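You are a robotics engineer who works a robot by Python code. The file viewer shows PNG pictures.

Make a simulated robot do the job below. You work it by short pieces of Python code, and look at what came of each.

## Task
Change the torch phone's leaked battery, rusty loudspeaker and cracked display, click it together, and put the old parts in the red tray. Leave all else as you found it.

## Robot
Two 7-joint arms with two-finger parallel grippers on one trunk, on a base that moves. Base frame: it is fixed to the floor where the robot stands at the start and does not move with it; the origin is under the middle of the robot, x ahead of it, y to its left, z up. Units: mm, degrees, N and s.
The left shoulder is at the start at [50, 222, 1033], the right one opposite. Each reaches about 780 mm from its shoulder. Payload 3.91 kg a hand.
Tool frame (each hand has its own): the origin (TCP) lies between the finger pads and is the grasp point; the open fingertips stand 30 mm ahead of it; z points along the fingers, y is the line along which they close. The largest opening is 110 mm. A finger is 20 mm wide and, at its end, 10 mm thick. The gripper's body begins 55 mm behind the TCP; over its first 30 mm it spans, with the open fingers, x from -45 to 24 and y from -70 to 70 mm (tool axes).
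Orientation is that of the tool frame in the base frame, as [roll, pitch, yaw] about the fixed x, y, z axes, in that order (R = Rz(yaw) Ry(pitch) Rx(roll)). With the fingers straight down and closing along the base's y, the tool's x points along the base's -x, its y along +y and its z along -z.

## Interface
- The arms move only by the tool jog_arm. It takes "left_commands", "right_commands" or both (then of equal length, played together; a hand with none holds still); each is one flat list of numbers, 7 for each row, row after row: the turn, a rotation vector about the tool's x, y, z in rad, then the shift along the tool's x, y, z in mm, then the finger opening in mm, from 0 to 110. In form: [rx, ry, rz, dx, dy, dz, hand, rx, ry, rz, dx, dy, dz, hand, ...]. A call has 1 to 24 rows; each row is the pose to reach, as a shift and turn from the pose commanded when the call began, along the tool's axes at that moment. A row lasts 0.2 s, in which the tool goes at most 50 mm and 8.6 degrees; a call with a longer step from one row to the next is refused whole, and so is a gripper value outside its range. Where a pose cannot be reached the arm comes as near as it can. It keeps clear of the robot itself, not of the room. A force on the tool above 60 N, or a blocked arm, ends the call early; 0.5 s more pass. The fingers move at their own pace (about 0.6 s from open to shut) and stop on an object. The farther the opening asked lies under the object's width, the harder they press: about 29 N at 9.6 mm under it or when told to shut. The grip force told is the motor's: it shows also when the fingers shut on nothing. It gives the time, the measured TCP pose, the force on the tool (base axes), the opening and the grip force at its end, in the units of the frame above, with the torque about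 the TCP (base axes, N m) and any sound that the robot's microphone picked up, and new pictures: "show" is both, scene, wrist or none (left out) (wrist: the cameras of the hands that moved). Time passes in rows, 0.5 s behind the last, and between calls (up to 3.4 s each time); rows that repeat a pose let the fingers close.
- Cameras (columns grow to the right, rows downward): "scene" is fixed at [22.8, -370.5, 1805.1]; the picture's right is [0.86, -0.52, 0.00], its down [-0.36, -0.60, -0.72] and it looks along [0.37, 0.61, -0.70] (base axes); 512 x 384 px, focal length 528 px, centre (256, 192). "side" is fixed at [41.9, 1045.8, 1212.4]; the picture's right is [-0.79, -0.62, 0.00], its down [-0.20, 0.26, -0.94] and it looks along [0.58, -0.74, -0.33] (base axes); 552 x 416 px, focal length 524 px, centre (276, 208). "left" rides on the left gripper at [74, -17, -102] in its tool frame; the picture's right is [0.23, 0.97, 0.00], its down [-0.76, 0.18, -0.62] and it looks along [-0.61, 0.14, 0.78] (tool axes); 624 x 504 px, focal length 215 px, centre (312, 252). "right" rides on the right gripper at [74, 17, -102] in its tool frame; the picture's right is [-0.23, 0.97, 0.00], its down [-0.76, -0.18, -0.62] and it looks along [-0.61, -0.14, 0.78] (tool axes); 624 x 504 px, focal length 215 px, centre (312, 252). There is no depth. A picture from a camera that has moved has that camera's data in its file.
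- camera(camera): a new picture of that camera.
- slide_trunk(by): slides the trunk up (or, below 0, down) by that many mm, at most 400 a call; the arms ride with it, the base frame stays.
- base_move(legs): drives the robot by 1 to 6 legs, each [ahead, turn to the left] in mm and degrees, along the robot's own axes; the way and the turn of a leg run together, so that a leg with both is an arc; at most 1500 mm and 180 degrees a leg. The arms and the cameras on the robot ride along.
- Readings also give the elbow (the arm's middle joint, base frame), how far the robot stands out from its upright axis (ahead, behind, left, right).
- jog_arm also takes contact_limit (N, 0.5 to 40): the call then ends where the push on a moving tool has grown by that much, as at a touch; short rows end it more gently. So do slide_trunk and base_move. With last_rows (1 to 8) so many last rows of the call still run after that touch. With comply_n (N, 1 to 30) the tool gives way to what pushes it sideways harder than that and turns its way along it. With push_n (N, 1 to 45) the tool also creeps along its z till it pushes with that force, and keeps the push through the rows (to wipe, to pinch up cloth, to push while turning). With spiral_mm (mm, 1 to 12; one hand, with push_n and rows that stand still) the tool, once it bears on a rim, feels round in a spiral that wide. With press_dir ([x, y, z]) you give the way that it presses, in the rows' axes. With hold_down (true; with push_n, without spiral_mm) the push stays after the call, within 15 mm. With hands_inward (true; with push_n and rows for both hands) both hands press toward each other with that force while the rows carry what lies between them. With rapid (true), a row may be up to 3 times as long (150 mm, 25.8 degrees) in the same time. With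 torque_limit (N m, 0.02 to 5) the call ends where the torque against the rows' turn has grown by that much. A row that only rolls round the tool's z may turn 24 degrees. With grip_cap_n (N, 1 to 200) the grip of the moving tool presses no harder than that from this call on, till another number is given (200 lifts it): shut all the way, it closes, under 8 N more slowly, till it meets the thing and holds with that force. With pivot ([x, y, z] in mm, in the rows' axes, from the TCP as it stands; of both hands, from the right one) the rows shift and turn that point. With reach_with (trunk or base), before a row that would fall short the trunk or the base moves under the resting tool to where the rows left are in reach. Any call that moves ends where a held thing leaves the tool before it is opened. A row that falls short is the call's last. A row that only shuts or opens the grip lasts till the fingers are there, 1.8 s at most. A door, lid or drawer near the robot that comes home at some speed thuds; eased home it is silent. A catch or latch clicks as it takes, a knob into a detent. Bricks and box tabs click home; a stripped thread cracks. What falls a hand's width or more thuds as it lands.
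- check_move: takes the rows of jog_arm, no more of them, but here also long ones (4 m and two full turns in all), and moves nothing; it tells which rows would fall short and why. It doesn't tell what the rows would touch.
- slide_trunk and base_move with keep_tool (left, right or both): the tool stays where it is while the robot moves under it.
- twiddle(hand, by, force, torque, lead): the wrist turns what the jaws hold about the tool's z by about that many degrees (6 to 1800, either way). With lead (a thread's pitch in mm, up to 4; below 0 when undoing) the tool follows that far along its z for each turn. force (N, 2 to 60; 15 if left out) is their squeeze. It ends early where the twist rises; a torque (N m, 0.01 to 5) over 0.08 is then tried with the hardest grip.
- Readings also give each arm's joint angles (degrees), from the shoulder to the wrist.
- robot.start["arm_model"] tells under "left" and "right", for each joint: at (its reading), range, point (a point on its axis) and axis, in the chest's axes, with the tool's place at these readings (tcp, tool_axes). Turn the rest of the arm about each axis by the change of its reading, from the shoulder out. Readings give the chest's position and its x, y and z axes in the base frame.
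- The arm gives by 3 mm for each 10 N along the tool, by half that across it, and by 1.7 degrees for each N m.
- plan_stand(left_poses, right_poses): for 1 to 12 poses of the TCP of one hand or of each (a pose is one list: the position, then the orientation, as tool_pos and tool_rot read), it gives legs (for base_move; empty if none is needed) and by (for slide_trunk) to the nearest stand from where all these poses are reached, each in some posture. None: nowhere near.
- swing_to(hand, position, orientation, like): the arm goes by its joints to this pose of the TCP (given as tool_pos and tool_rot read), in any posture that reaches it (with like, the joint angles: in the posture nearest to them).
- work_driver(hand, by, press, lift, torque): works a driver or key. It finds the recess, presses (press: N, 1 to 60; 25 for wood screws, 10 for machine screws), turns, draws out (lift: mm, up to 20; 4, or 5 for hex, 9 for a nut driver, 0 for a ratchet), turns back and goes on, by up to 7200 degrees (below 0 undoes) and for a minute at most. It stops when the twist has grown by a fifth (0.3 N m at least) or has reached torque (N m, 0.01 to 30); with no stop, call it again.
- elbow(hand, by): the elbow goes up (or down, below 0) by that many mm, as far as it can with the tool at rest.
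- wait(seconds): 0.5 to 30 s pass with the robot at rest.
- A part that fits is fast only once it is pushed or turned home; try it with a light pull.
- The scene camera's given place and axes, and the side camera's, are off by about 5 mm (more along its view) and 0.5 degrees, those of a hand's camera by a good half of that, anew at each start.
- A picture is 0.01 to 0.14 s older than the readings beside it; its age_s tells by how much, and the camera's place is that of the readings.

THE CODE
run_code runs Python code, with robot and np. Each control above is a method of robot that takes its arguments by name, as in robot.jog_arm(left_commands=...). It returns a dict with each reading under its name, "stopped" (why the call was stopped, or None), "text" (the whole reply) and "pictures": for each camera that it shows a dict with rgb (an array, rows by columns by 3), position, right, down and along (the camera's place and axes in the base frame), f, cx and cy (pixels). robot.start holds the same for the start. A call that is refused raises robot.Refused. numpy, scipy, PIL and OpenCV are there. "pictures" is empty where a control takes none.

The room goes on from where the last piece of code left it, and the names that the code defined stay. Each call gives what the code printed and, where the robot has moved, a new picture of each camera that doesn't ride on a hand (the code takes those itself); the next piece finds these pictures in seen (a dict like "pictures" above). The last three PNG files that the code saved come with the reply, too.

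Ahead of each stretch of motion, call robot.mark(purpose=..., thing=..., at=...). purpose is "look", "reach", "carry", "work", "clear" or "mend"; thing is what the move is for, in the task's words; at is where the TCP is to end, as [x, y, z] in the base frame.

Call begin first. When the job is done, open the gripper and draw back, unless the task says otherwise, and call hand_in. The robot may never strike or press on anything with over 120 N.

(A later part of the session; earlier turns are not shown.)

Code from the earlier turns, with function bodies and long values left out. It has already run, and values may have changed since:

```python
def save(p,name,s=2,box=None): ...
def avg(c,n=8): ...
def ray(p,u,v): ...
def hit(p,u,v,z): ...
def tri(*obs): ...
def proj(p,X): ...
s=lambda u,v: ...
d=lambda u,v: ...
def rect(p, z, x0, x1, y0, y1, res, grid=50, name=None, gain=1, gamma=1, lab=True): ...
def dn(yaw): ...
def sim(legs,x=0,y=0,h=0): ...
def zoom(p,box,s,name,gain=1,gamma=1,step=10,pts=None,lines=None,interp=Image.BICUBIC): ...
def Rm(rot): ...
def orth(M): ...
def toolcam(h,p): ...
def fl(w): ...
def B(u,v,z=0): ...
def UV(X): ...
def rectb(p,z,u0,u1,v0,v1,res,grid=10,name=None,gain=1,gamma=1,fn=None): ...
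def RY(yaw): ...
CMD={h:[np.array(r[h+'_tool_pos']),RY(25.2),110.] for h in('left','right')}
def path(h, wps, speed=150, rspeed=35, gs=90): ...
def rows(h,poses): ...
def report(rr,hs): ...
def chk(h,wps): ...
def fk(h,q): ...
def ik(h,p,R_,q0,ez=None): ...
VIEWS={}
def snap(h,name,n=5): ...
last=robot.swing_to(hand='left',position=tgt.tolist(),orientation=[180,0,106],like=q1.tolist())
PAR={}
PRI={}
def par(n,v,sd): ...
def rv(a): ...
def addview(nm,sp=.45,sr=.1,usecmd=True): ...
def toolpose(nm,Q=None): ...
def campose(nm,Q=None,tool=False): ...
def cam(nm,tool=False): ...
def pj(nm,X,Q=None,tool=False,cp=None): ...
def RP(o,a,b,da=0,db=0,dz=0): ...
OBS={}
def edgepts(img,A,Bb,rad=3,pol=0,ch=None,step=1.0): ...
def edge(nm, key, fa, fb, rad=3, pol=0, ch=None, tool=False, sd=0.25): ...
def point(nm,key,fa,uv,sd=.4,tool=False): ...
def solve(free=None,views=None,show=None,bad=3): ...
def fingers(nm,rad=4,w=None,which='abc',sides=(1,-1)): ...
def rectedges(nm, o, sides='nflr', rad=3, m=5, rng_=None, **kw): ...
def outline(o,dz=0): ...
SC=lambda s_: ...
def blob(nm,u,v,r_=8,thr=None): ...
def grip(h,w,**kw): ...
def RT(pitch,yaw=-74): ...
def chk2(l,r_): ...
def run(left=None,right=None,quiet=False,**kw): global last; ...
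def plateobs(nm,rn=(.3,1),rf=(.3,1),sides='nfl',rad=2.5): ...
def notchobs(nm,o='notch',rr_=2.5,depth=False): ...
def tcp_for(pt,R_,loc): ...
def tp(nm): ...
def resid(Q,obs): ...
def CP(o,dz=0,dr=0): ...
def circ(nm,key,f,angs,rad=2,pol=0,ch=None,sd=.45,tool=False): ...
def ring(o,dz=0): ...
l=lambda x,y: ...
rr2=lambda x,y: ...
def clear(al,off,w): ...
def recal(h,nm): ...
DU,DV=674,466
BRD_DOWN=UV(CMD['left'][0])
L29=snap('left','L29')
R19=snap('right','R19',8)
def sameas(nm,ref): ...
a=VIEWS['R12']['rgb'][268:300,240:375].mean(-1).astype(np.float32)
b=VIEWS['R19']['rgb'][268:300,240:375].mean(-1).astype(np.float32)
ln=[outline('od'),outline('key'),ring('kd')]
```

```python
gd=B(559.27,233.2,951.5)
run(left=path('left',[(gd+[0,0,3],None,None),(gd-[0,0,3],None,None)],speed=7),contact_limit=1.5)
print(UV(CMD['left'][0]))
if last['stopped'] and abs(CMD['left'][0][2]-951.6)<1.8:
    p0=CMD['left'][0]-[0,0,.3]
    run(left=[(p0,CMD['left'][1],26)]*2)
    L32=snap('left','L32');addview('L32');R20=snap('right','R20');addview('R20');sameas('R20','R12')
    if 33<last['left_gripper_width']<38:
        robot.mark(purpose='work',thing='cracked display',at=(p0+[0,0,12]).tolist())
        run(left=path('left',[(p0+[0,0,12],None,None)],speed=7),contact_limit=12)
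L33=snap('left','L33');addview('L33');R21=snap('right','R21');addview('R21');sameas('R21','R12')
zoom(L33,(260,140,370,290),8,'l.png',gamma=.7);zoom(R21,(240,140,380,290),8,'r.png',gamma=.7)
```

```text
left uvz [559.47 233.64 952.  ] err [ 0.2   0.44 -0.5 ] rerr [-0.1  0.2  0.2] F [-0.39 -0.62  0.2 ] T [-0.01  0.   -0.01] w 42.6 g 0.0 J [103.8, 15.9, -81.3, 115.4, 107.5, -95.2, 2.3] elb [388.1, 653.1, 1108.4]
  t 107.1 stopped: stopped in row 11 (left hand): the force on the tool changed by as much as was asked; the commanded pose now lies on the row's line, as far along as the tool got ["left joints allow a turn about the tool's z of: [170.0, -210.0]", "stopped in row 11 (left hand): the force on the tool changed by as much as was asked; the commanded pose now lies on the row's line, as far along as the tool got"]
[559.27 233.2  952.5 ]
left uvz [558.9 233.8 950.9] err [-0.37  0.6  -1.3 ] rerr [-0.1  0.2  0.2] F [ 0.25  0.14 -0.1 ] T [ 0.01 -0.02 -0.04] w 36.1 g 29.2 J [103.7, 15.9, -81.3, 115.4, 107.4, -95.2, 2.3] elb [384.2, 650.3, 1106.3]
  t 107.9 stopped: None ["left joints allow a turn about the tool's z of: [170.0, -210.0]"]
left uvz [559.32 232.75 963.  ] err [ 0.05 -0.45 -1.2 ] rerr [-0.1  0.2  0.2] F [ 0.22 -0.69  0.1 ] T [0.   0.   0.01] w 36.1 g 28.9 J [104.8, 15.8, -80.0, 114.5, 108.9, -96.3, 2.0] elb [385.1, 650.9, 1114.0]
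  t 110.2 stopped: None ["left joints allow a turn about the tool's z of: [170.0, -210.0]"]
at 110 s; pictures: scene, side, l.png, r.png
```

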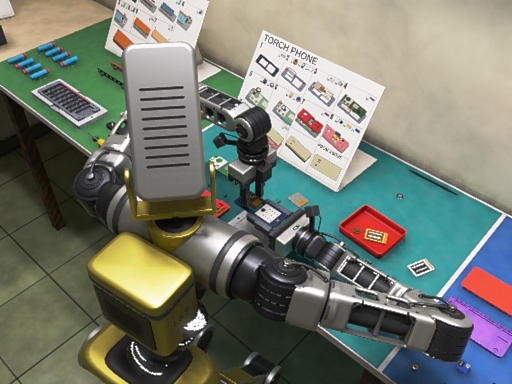

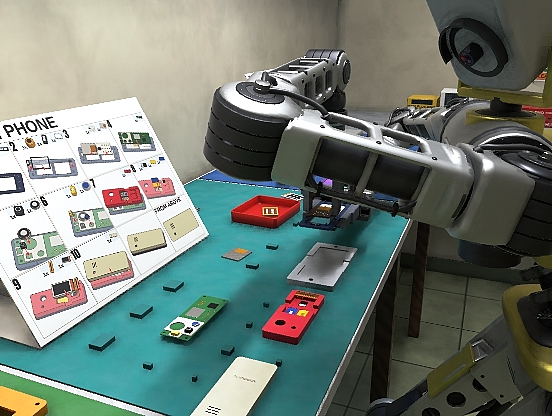

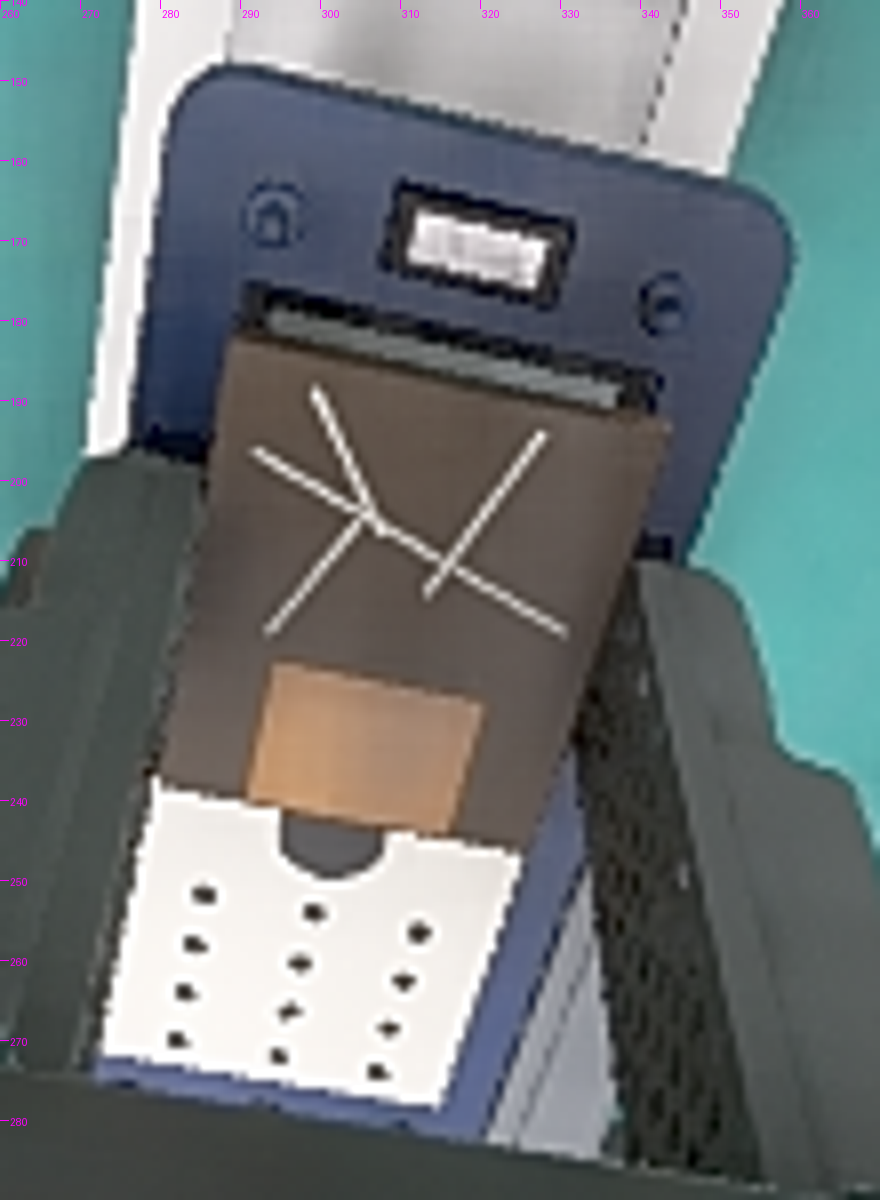

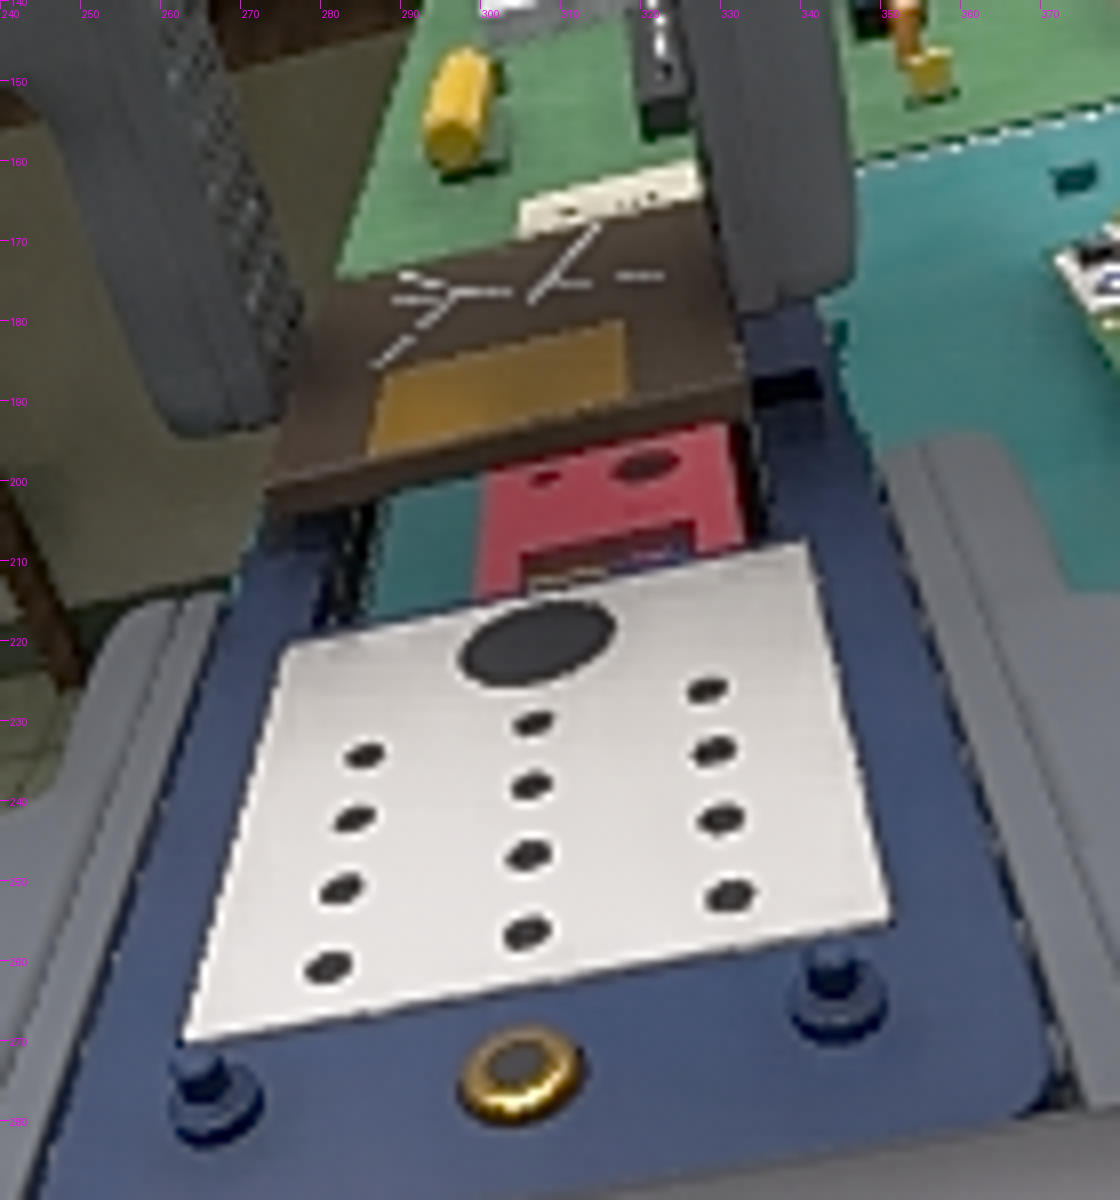

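```python
R_=RT(-25,-49);t=tcp_for(B(749,-4,832+9.4),R_,[0,0,31.6])
robot.mark(purpose='carry',thing='cracked display to the red tray',at=t.tolist())
wp=[(CMD['left'][0]+[0,0,10],RT(0),None),(B(670,175,980),RT(-14,-60),None),(B(735,50,925),R_,None),(t+[0,0,28],R_,None),(t+[0,0,6],R_,None)]
chk('left',[(a,b,26) for a,b,_ in wp]+[(t,R_,26)])
run(left=path('left',wp,speed=130))
if not last['stopped']:
    run(left=path('left',[(t-[0,0,4],None,None)],speed=8),contact_limit=1.5)
L34=snap('left','L34');zoom(L34,(200,100,450,300),5,'l.png')
R22=snap('right','R22',8);addview('R22');sameas('R22','R12');zoom(cam('R22'),(250,160,370,290),10,'r.png',gamma=.7,lines=[outline('od',-1.4)])
```

```text
left every row is in reach
left uvz [743.6    7.95 873.1 ] err [ 0.24 -0.16 -2.94] rerr [-0.04  0.08 -0.04] F [0.8 0.6 0.1] T [0.02 0.02 0.01] w 36.1 g 28.8 J [90.0, -21.0, -87.3, 52.9, 88.7, -67.0, -0.5] elb [455.2, 481.3, 1035.3]
  t 113.9 stopped: None ["left joints allow a turn about the tool's z of: [170.0, -170.0]"]
left uvz [744.67   8.05 869.3 ] err [ 1.31 -0.05 -0.5 ] rerr [-0.08  0.16 -0.08] F [ 0.71 -0.41 -0.1 ] T [-0.01  0.01 -0.01] w 36.1 g 28.6 J [89.4, -21.1, -87.6, 52.9, 88.3, -66.6, -0.4] elb [453.8, 478.6, 1033.5]
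  t 115.7 stopped: stopped in row 7 (left hand): the force on the tool changed by as much as was asked; the commanded pose now lies on the row's line, as far along as the tool got ["left joints allow a turn about the tool's z of: [170.0, -170.0]", "stopped in row 7 (left hand): the force on the tool changed by as much as was asked; the commanded pose now lies on the row's line, as far along as the tool got"]
at 116 s; pictures: scene, side, l.png, r.png
```

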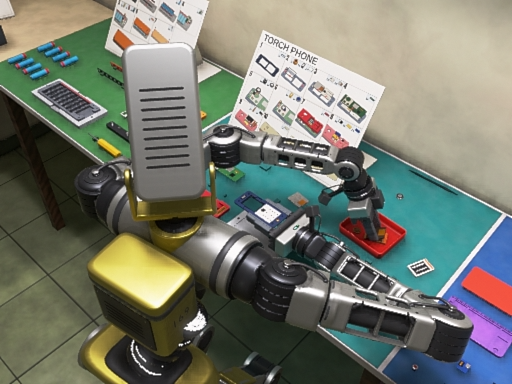

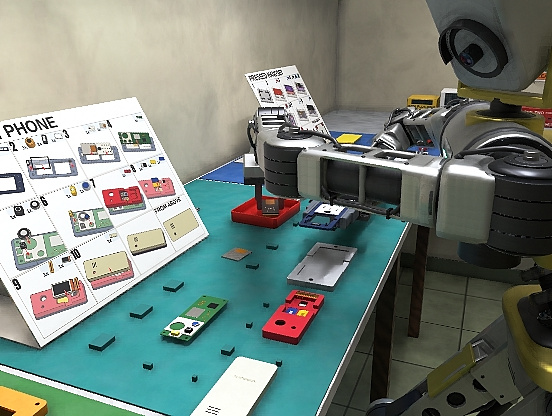

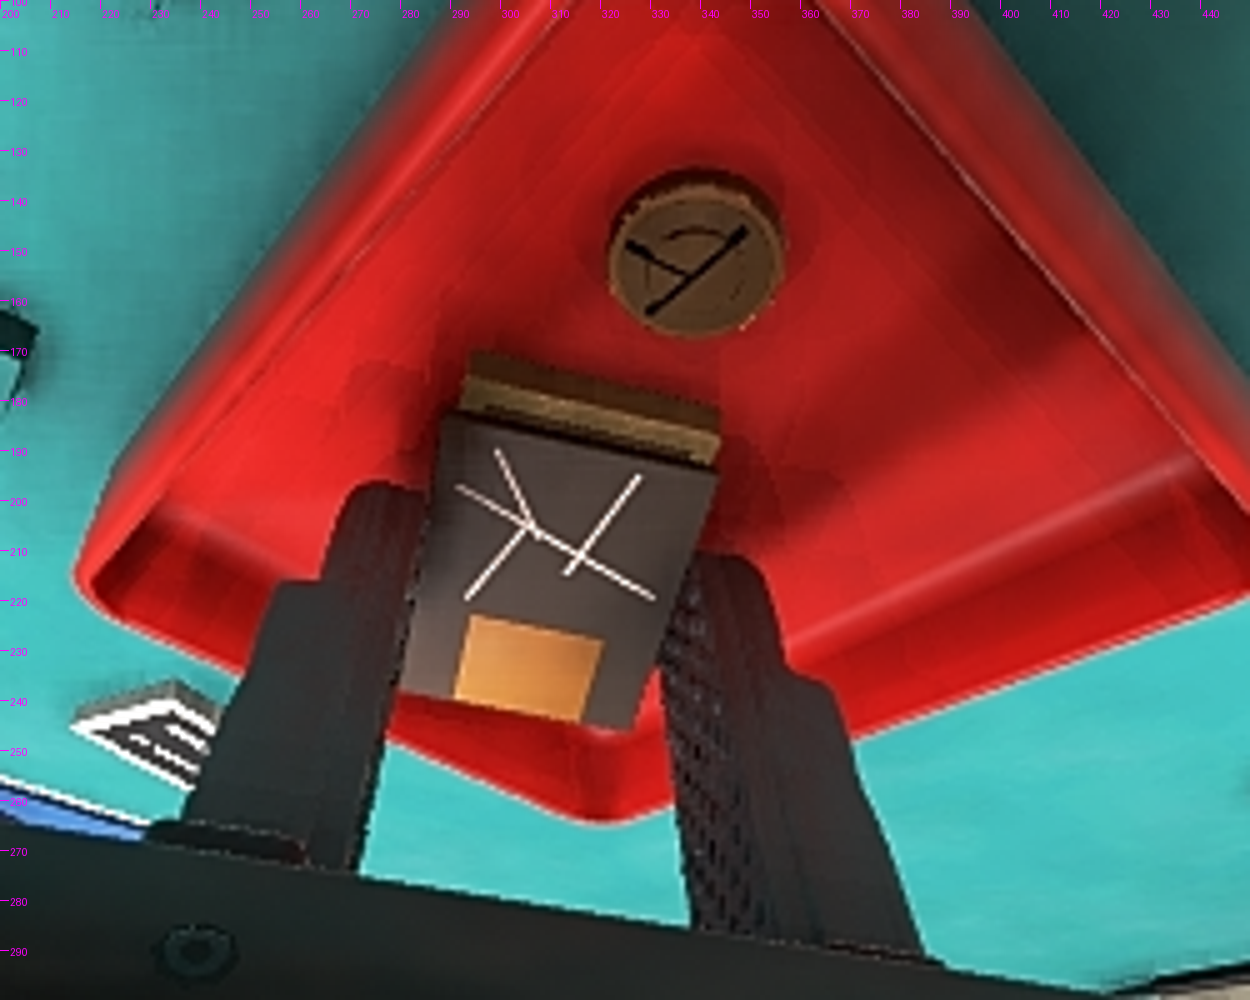

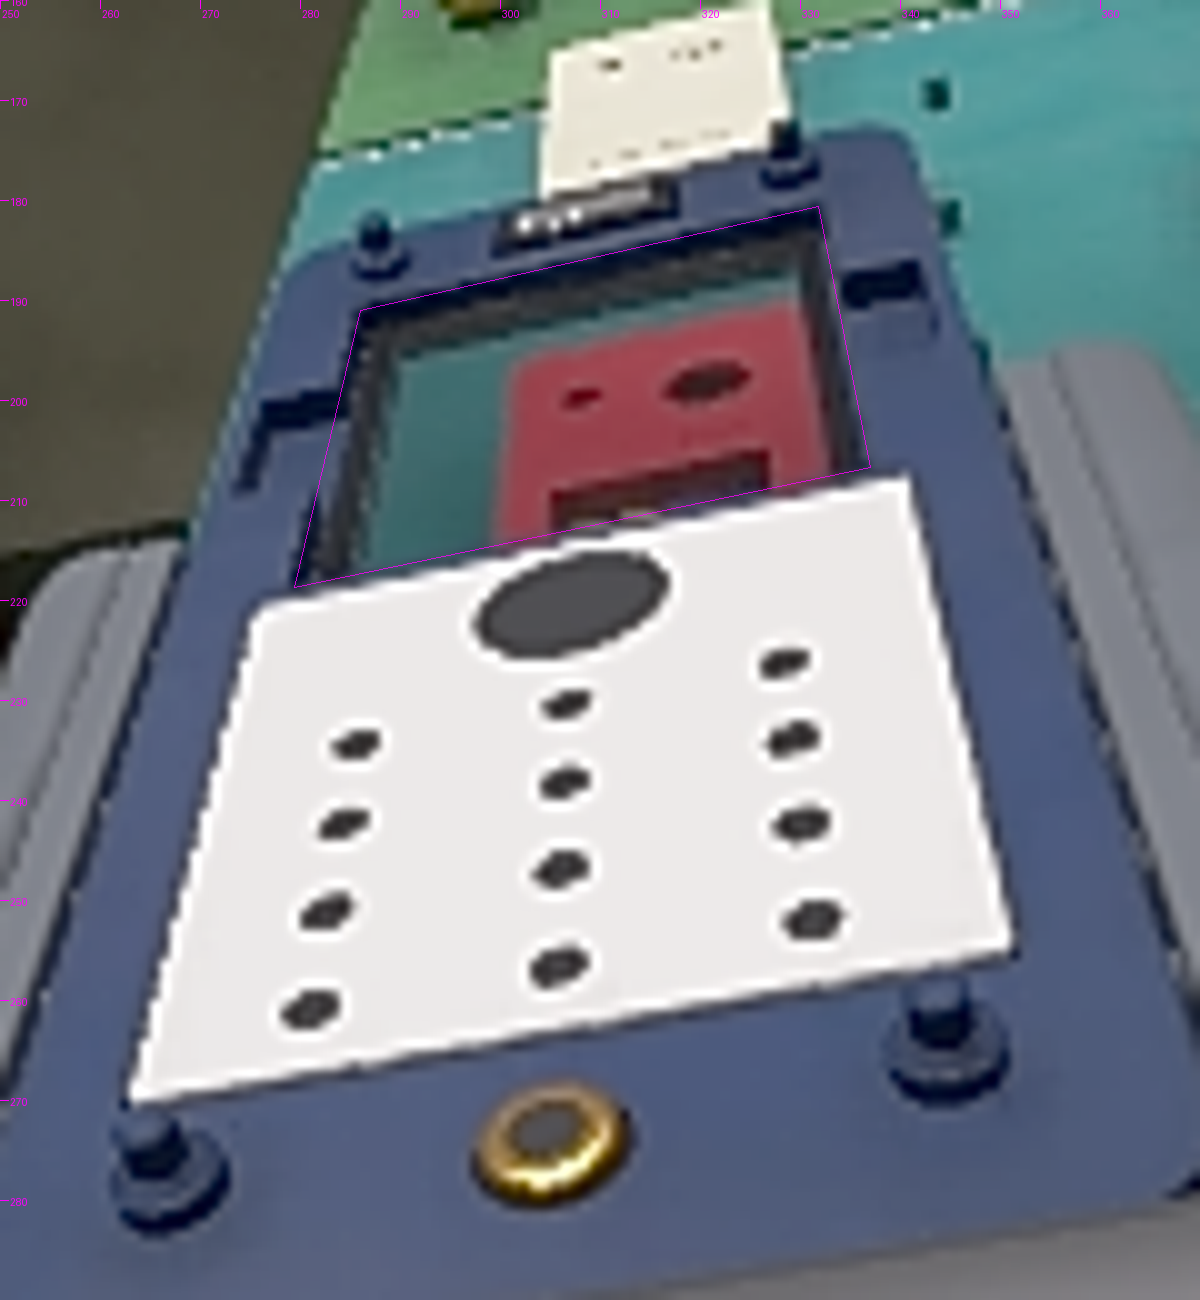

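```python
robot.mark(purpose='clear',thing='cracked display',at=(t+[0,0,30]).tolist())
grip('left',44,quiet=True)
q=PAR['disp'];Rd=RY(-74+q[3])
robot.mark(purpose='reach',thing='new display',at=B(q[0],q[1],854.5).tolist())
wp=[(t+[0,0,28],None,44),(B(738,60,912),None,44),(B(725,190,895),RT(-3,-79),44),(B(q[0],q[1],880),Rd,44),(B(q[0],q[1],864),Rd,44)]
run(left=path('left',wp,speed=110))
L35=snap('left','L35',8);addview('L35',.7,.12)
zoom(cam('L35'),(240,150,390,290),9,'l.png',lines=[outline('disp')])
S2=avg('scene',6);zoom(S2,(335,200,415,270),10,'s.png')
```

```text
left uvz [720.87 218.57 862.3 ] err [ 0.14  0.43 -1.7 ] rerr [-0.05  0.31  0.05] F [-0.12  0.66  0.  ] T [ 0.01 -0.01  0.02] w 44.1 g 0.1 J [93.1, 5.0, -90.9, 77.5, 93.4, -90.2, -35.3] elb [423.8, 606.1, 1051.6]
  t 119.3 stopped: None ["left joints allow a turn about the tool's z of: [130.0, -210.0]"]
at 119 s; pictures: scene, side, l.png, s.png
```

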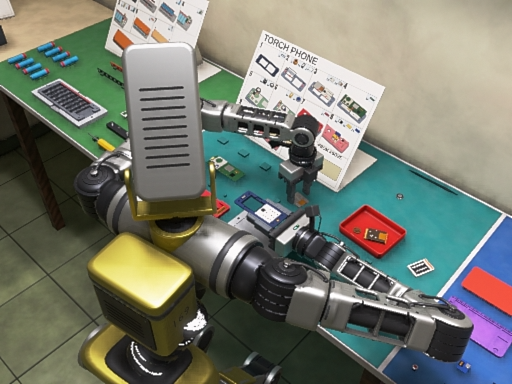

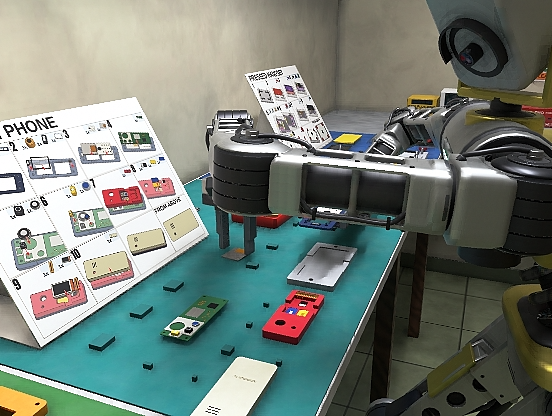

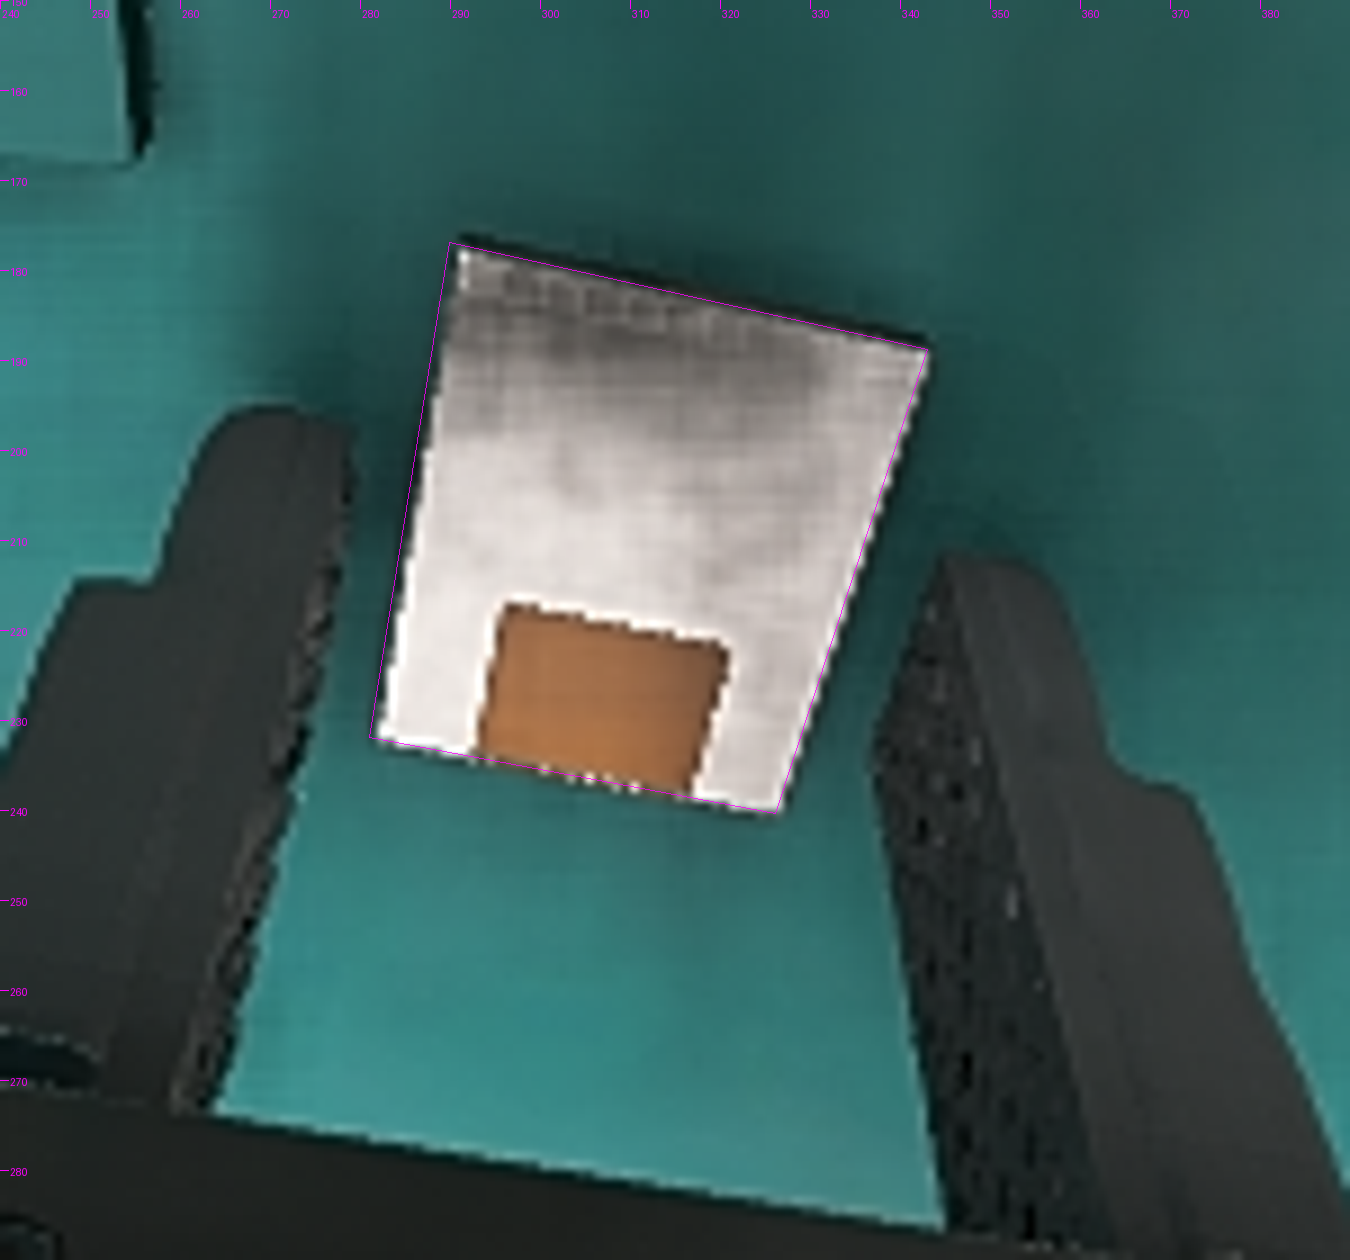

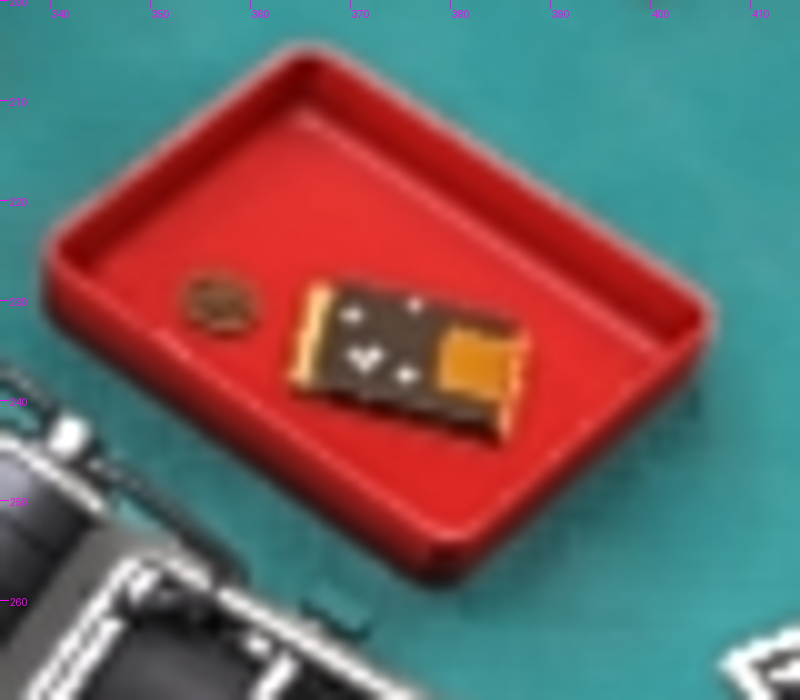

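```python
for it in range(2):
    rectedges('L35','disp','nflr',rad=2 if it==0 else 1.5,m=2,ch=[1,0,0]);fingers('L35',2,sides=(-1,),which='bc')
    solve(free=['v_L35','disp'],show=['disp'])
a,R_=tp('L35');print('in tool',R_.T@(B(*PAR['disp'][:3])-a))
```

```text
rms 0.48 n 263 []
  disp [720.9  218.11 826.09  -8.49  18.17  22.18] +- [0.15 0.07 0.15 0.19 0.1  0.07]
rms 0.48 n 263 []
  disp [720.89 218.11 826.09  -8.48  18.17  22.18] +- [0.15 0.07 0.15 0.19 0.1  0.07]
L35 true [720.46 218.56 863.28] true-cmd [-0.27  0.42 -0.72] rot [0.01 0.18 0.01]
in tool [-0.37  0.62 37.19]
at 119 s; pictures: none, as the robot has not moved
```

```python
recal('left','L35');q=PAR['disp']
gd=B(q[0],q[1]+.3,854.6)
run(left=path('left',[(gd,None,None)],speed=12),contact_limit=2)
grip('left',26)
L36=snap('left','L36',8);addview('L36',.7,.12)
run(left=path('left',[(gd+[0,0,25],None,None)],speed=35))
L37=snap('left','L37',8);addview('L37')
zoom(L37,(260,160,370,270),10,'l.png');zoom(L33,(260,160,370,270),10,'l2.png')
```

```text
left uvz [722.08 216.97 853.9 ] err [ 1.18 -1.44 -0.7 ] rerr [-0.07  0.21  0.05] F [ 0.4   1.03 -0.6 ] T [-0.    0.02  0.01] w 44.1 g 0.1 J [92.2, 4.8, -91.4, 77.4, 92.7, -89.4, -35.2] elb [422.5, 605.8, 1045.9]
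  t 120.7 stopped: None ["left joints allow a turn about the tool's z of: [130.0, -210.0]"]
left uvz [722.08 216.97 853.8 ] err [ 1.18 -1.44 -0.8 ] rerr [-0.07  0.21  0.05] F [-0.34 -0.11  0.1 ] T [-0.03 -0.02  0.02] w 36.1 g 29.1 J [92.2, 4.8, -91.4, 77.4, 92.7, -89.4, -35.2] elb [422.5, 605.8, 1045.9]
  t 121.5 stopped: None ["left joints allow a turn about the tool's z of: [130.0, -210.0]"]
left uvz [721.16 218.49 879.2 ] err [ 0.27  0.08 -0.4 ] rerr [-0.07  0.21  0.05] F [-0.93  0.37  0.  ] T [-0.01 -0.01 -0.02] w 36.1 g 28.9 J [94.3, 4.7, -89.4, 77.0, 94.2, -92.0, -35.4] elb [427.3, 606.0, 1060.9]
  t 122.9 stopped: None ["left joints allow a turn about the tool's z of: [130.0, -210.0]"]
at 123 s; pictures: scene, side, l.png, l2.png
```

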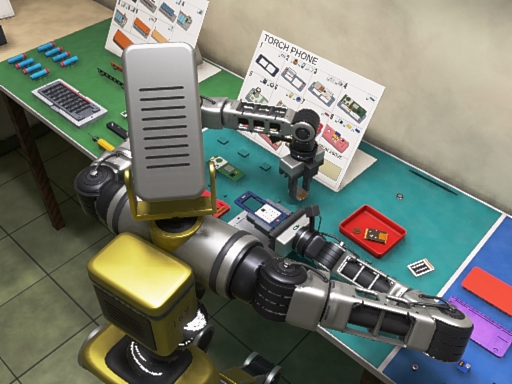

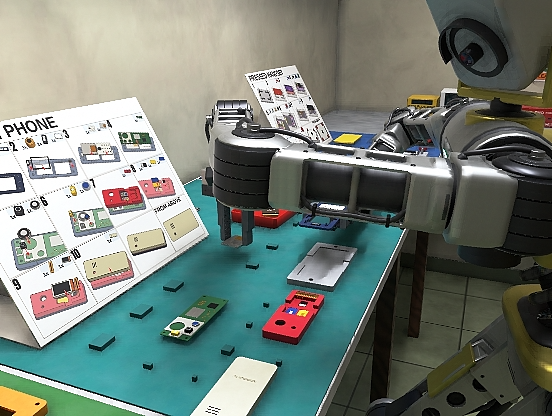

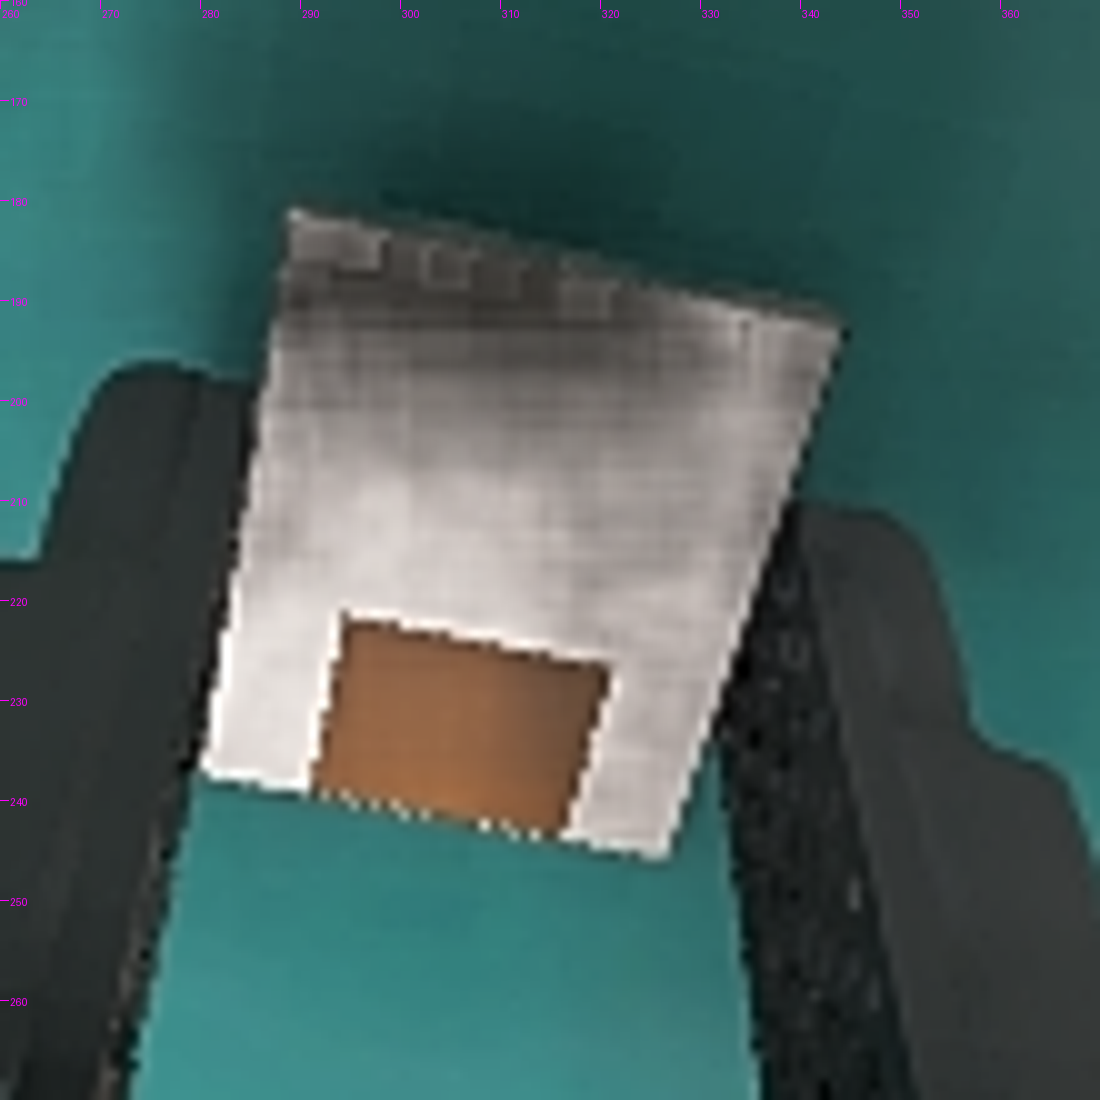

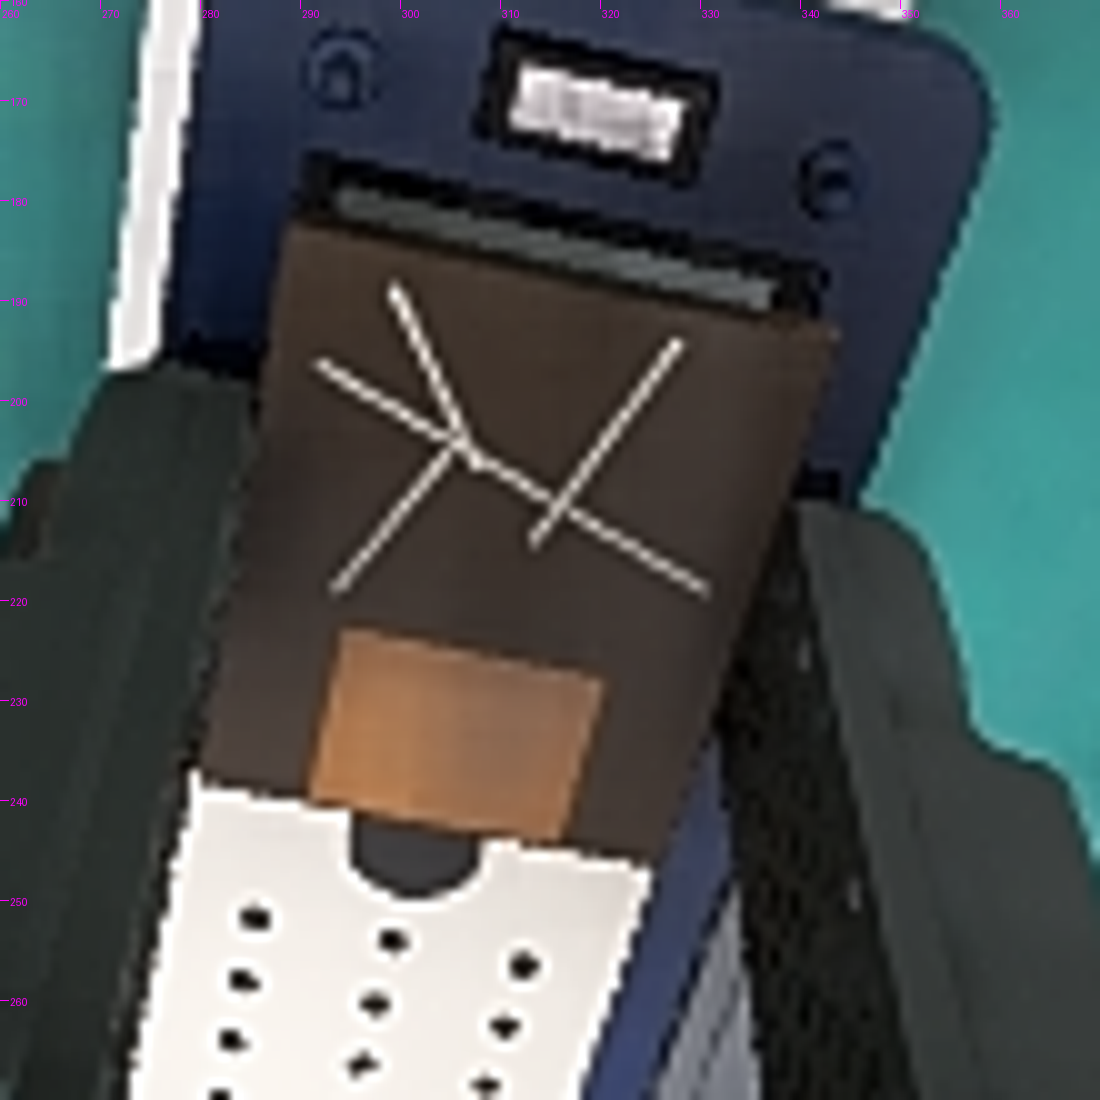

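```python
gi=B(559.27,233.0,951.6)
robot.mark(purpose='carry',thing='new display',at=gi.tolist())
run(left=path('left',[(B(712,221,935),None,None),(B(650,228,975),RY(-77),None),(B(563,233,972),RT(0),None),(gi+[0,0,13],RT(0),None),(gi+[0,0,5],RT(0),None)],speed=90))
L38=snap('left','L38',8);addview('L38',.7,.12);R23=snap('right','R23',8);addview('R23');sameas('R23','R12')
def phone_ref(nm):
    plateobs(nm,(.5,1),(.75,1),rad=2)
    rectedges(nm,'key','nf',rad=1.5,m=2,rng_={'n':(-.6,.5),'f':(-.6,.5)})
    rectedges(nm,'frm','nf',rad=2,m=7,rng_={'n':(.7,1),'f':(.7,1)})
par('nd1',[559.3,233,927.9,0,18.3,22.15],[3,3,3,2,.15,.08])
for it in range(2):
    phone_ref('L38');edge('L38','frml',RP('frm',-.7,1),RP('frm',.7,1),2) if False else None
    rectedges('L38','nd1','nfl',rad=2.5 if it==0 else 1.5,m=2,ch=[1,0,0]);rectedges('R23','nd1','nfl',rad=2.5 if it==0 else 1.5,m=2,ch=[1,0,0])
    solve(free=['v_L38','nd1'],views=['L38','R23'],show=['nd1'])
tp('L38')
ln=[outline('nd1'),outline('key'),outline('od',-1.4)]
zoom(cam('L38'),(260,140,370,290),8,'l.png',gamma=.7,lines=ln);zoom(cam('R23'),(250,150,370,240),11,'r.png',gamma=.7,lines=ln)
```

```text
left uvz [560.03 232.33 956.7 ] err [ 0.76 -0.67  0.1 ] rerr [ 0.1  0.1 -0.3] F [ 0.16 -0.15  0.8 ] T [-0.01  0.    0.02] w 36.1 g 28.9 J [104.6, 15.4, -80.6, 114.5, 108.4, -96.1, 1.8] elb [385.9, 650.7, 1111.2]
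  t 126.3 stopped: None ["left joints allow a turn about the tool's z of: [170.0, -210.0]"]
rms 0.69 n 14 []
  nd1 [559.16 232.8  929.3    0.09  18.21  22.15] +- [0.07 0.24 0.13 0.24 0.06 0.08]
rms 0.8 n 14 [(('L38', 'keyn'), [0.1, -0.9])]
  nd1 [559.15 232.82 929.3    0.08  18.21  22.15] +- [0.07 0.24 0.13 0.25 0.07 0.08]
L38 true [559.18 232.27 957.94] true-cmd [-0.09 -0.73  1.34] rot [ 0.05  0.04 -0.22]
at 126 s; pictures: scene, side, l.png, r.png
```

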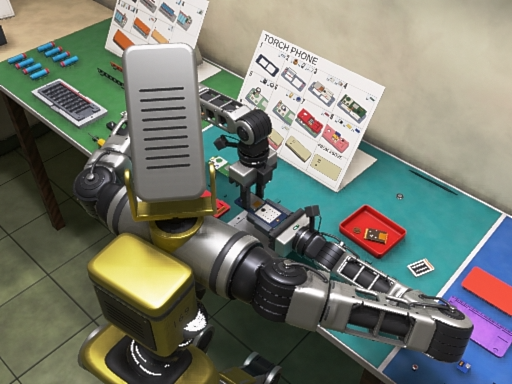

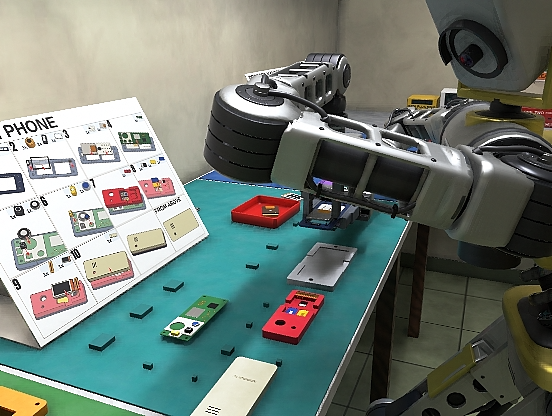

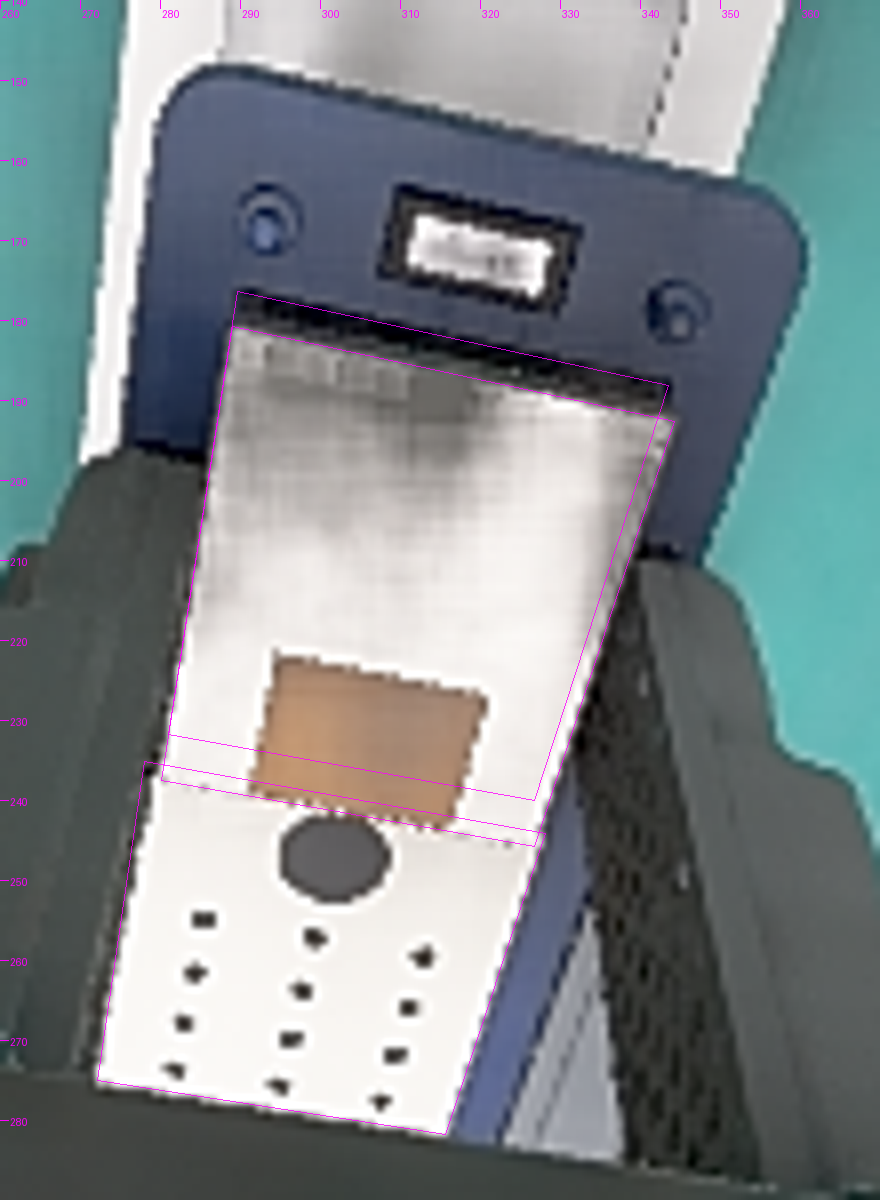

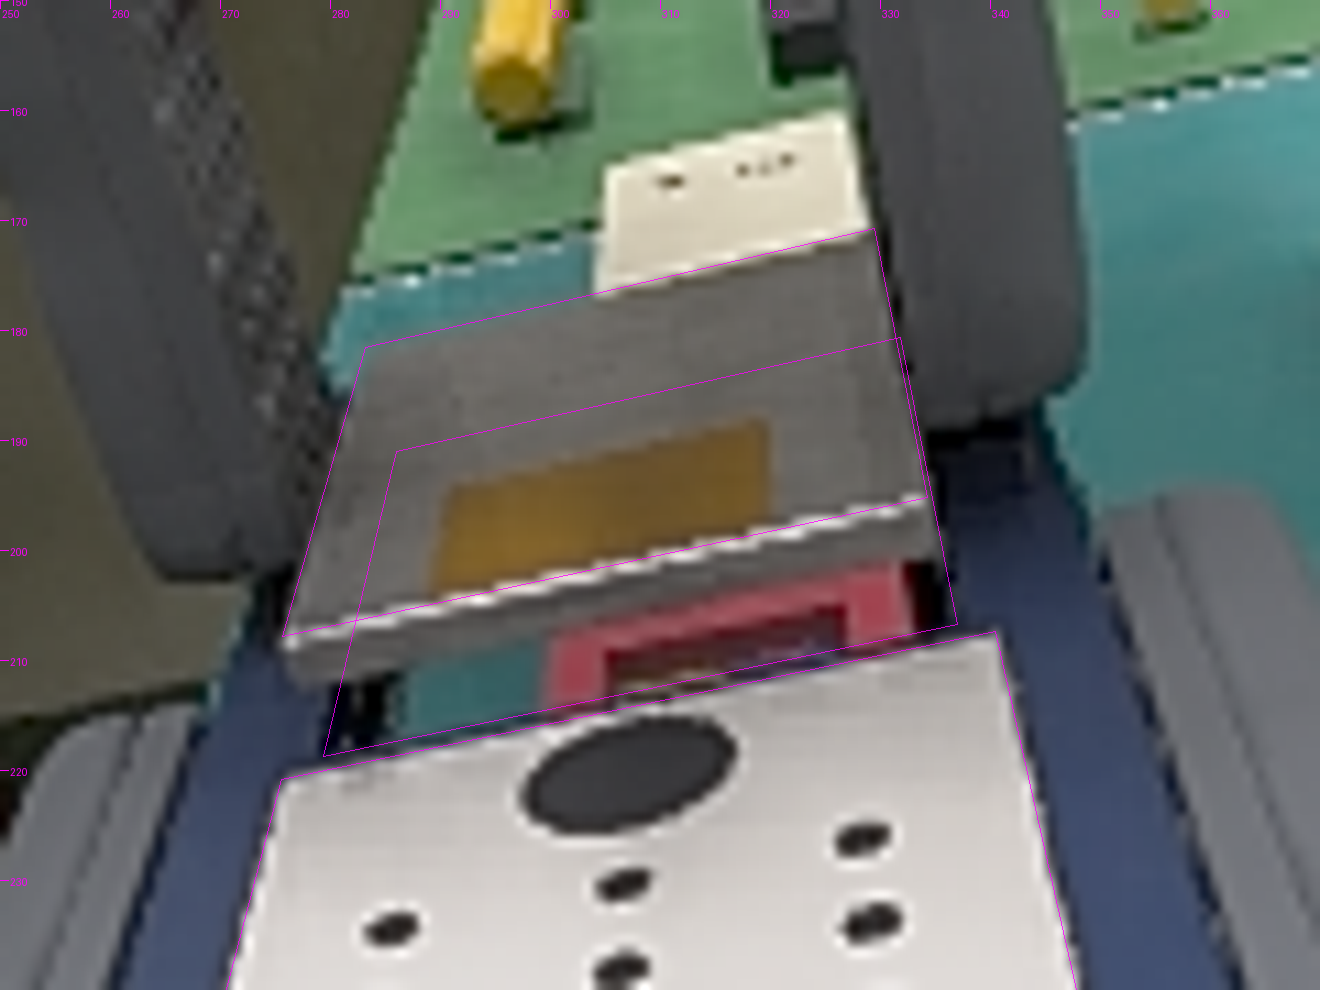

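```python
par('ear',[559.2,262.5,922.9,0,5.7,2.2],[2,2,.3,1,1,1])
for it in range(2):
    rectedges('L31','ear','nflr',rad=1.5,m=.4);solve(free=['ear'],views=['L31'],show=['ear'] if it else [])
OBS.pop(('L38','keyn'),None)
for k in[k for k in OBS if k[0]=='L38' and k[1][:3] in('pla','scr')]: o=OBS[k];OBS[k]=o[:5]+(.8,)+o[6:]
for it in range(2):
    rectedges('L38','ear','nflr',rad=1.5,m=.4);circ('L38','kd',CP('kd'),np.arange(170,380,30),1.5)
    solve(free=['v_L38','nd1'],views=['L38','R23'],show=['nd1'])
tp('L38');print(PAR['od'])
```

```text
rms 0.32 n 18 []
rms 0.33 n 18 []
  ear [559.26 262.52 922.9    0.25   5.47   2.05] +- [0.09 0.13 0.3  0.79 0.08 0.08]
rms 0.44 n 18 []
  nd1 [559.17 232.86 929.31   0.09  18.2   22.15] +- [0.07 0.16 0.12 0.25 0.07 0.08]
rms 0.44 n 18 []
  nd1 [559.17 232.86 929.31   0.09  18.2   22.15] +- [0.07 0.16 0.12 0.25 0.07 0.08]
L38 true [559.24 232.24 957.77] true-cmd [-0.03 -0.76  1.17] rot [ 0.1   0.05 -0.18]
[559.27 232.85 922.93   0.08  18.51  22.12]
at 126 s; pictures: none, as the robot has not moved
```

```python
recal('left','L38');p0=CMD['left'][0].copy()
run(left=path('left',[(p0+B(.1,0,-3),None,None),(p0+B(.1,0,-8.5),None,None)],speed=5),contact_limit=2)
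L39=snap('left','L39',8);addview('L39',.7,.12);R24=snap('right','R24',8);addview('R24');sameas('R24','R12')
par('nd2',PAR['od'],[2,2,2,2,.15,.08]);PRI['nd2'][0][4:]=[18.2,22.15]
for it in range(2):
    phone_ref('L39');OBS.pop(('L39','keyn'),None);rectedges('L39','ear','nflr',rad=1.5,m=.4);circ('L39','kd',CP('kd'),np.arange(0,360,30),1.5)
    rectedges('L39','nd2','nfl',rad=2.5 if it==0 else 1.5,m=2,ch=[1,0,0]);rectedges('R24','nd2','nfl',rad=2.5 if it==0 else 1.5,m=2,ch=[1,0,0])
    solve(free=['v_L39','nd2'],views=['L39','R24'],show=['nd2'])
tp('L39')
zoom(cam('L39'),(260,140,370,290),8,'l.png',gamma=.7,lines=[outline('od')]);zoom(cam('R24'),(250,150,370,240),11,'r.png',gamma=.7,lines=[outline('od')])
```

```text
left uvz [559.28 232.97 951.2 ] err [-0.06  0.73 -0.5 ] rerr [ 0.1  0.1 -0.3] F [-0.14 -0.48  0.2 ] T [-0.02 -0.02 -0.04] w 36.1 g 29.5 J [104.7, 15.6, -81.9, 114.9, 108.0, -94.8, 1.6] elb [385.9, 650.7, 1111.2]
  t 128.7 stopped: stopped in row 10 (left hand): the force on the tool changed by as much as was asked; the commanded pose now lies on the row's line, as far along as the tool got ["left joints allow a turn about the tool's z of: [170.0, -210.0]", "stopped in row 10 (left hand): the force on the tool changed by as much as was asked; the commanded pose now lies on the row's line, as far along as the tool got"]
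rms 0.39 n 18 []
  nd2 [559.48 233.2  923.65   0.1   18.17  22.15] +- [0.07 0.15 0.12 0.24 0.06 0.08]
rms 0.39 n 18 []
  nd2 [559.48 233.19 923.66   0.11  18.17  22.15] +- [0.07 0.15 0.12 0.24 0.06 0.08]
L39 true [559.51 232.55 952.07] true-cmd [0.18 0.32 0.37] rot [ 0.09 -0.04 -0.19]
at 129 s; pictures: scene, side, l.png, r.png
```

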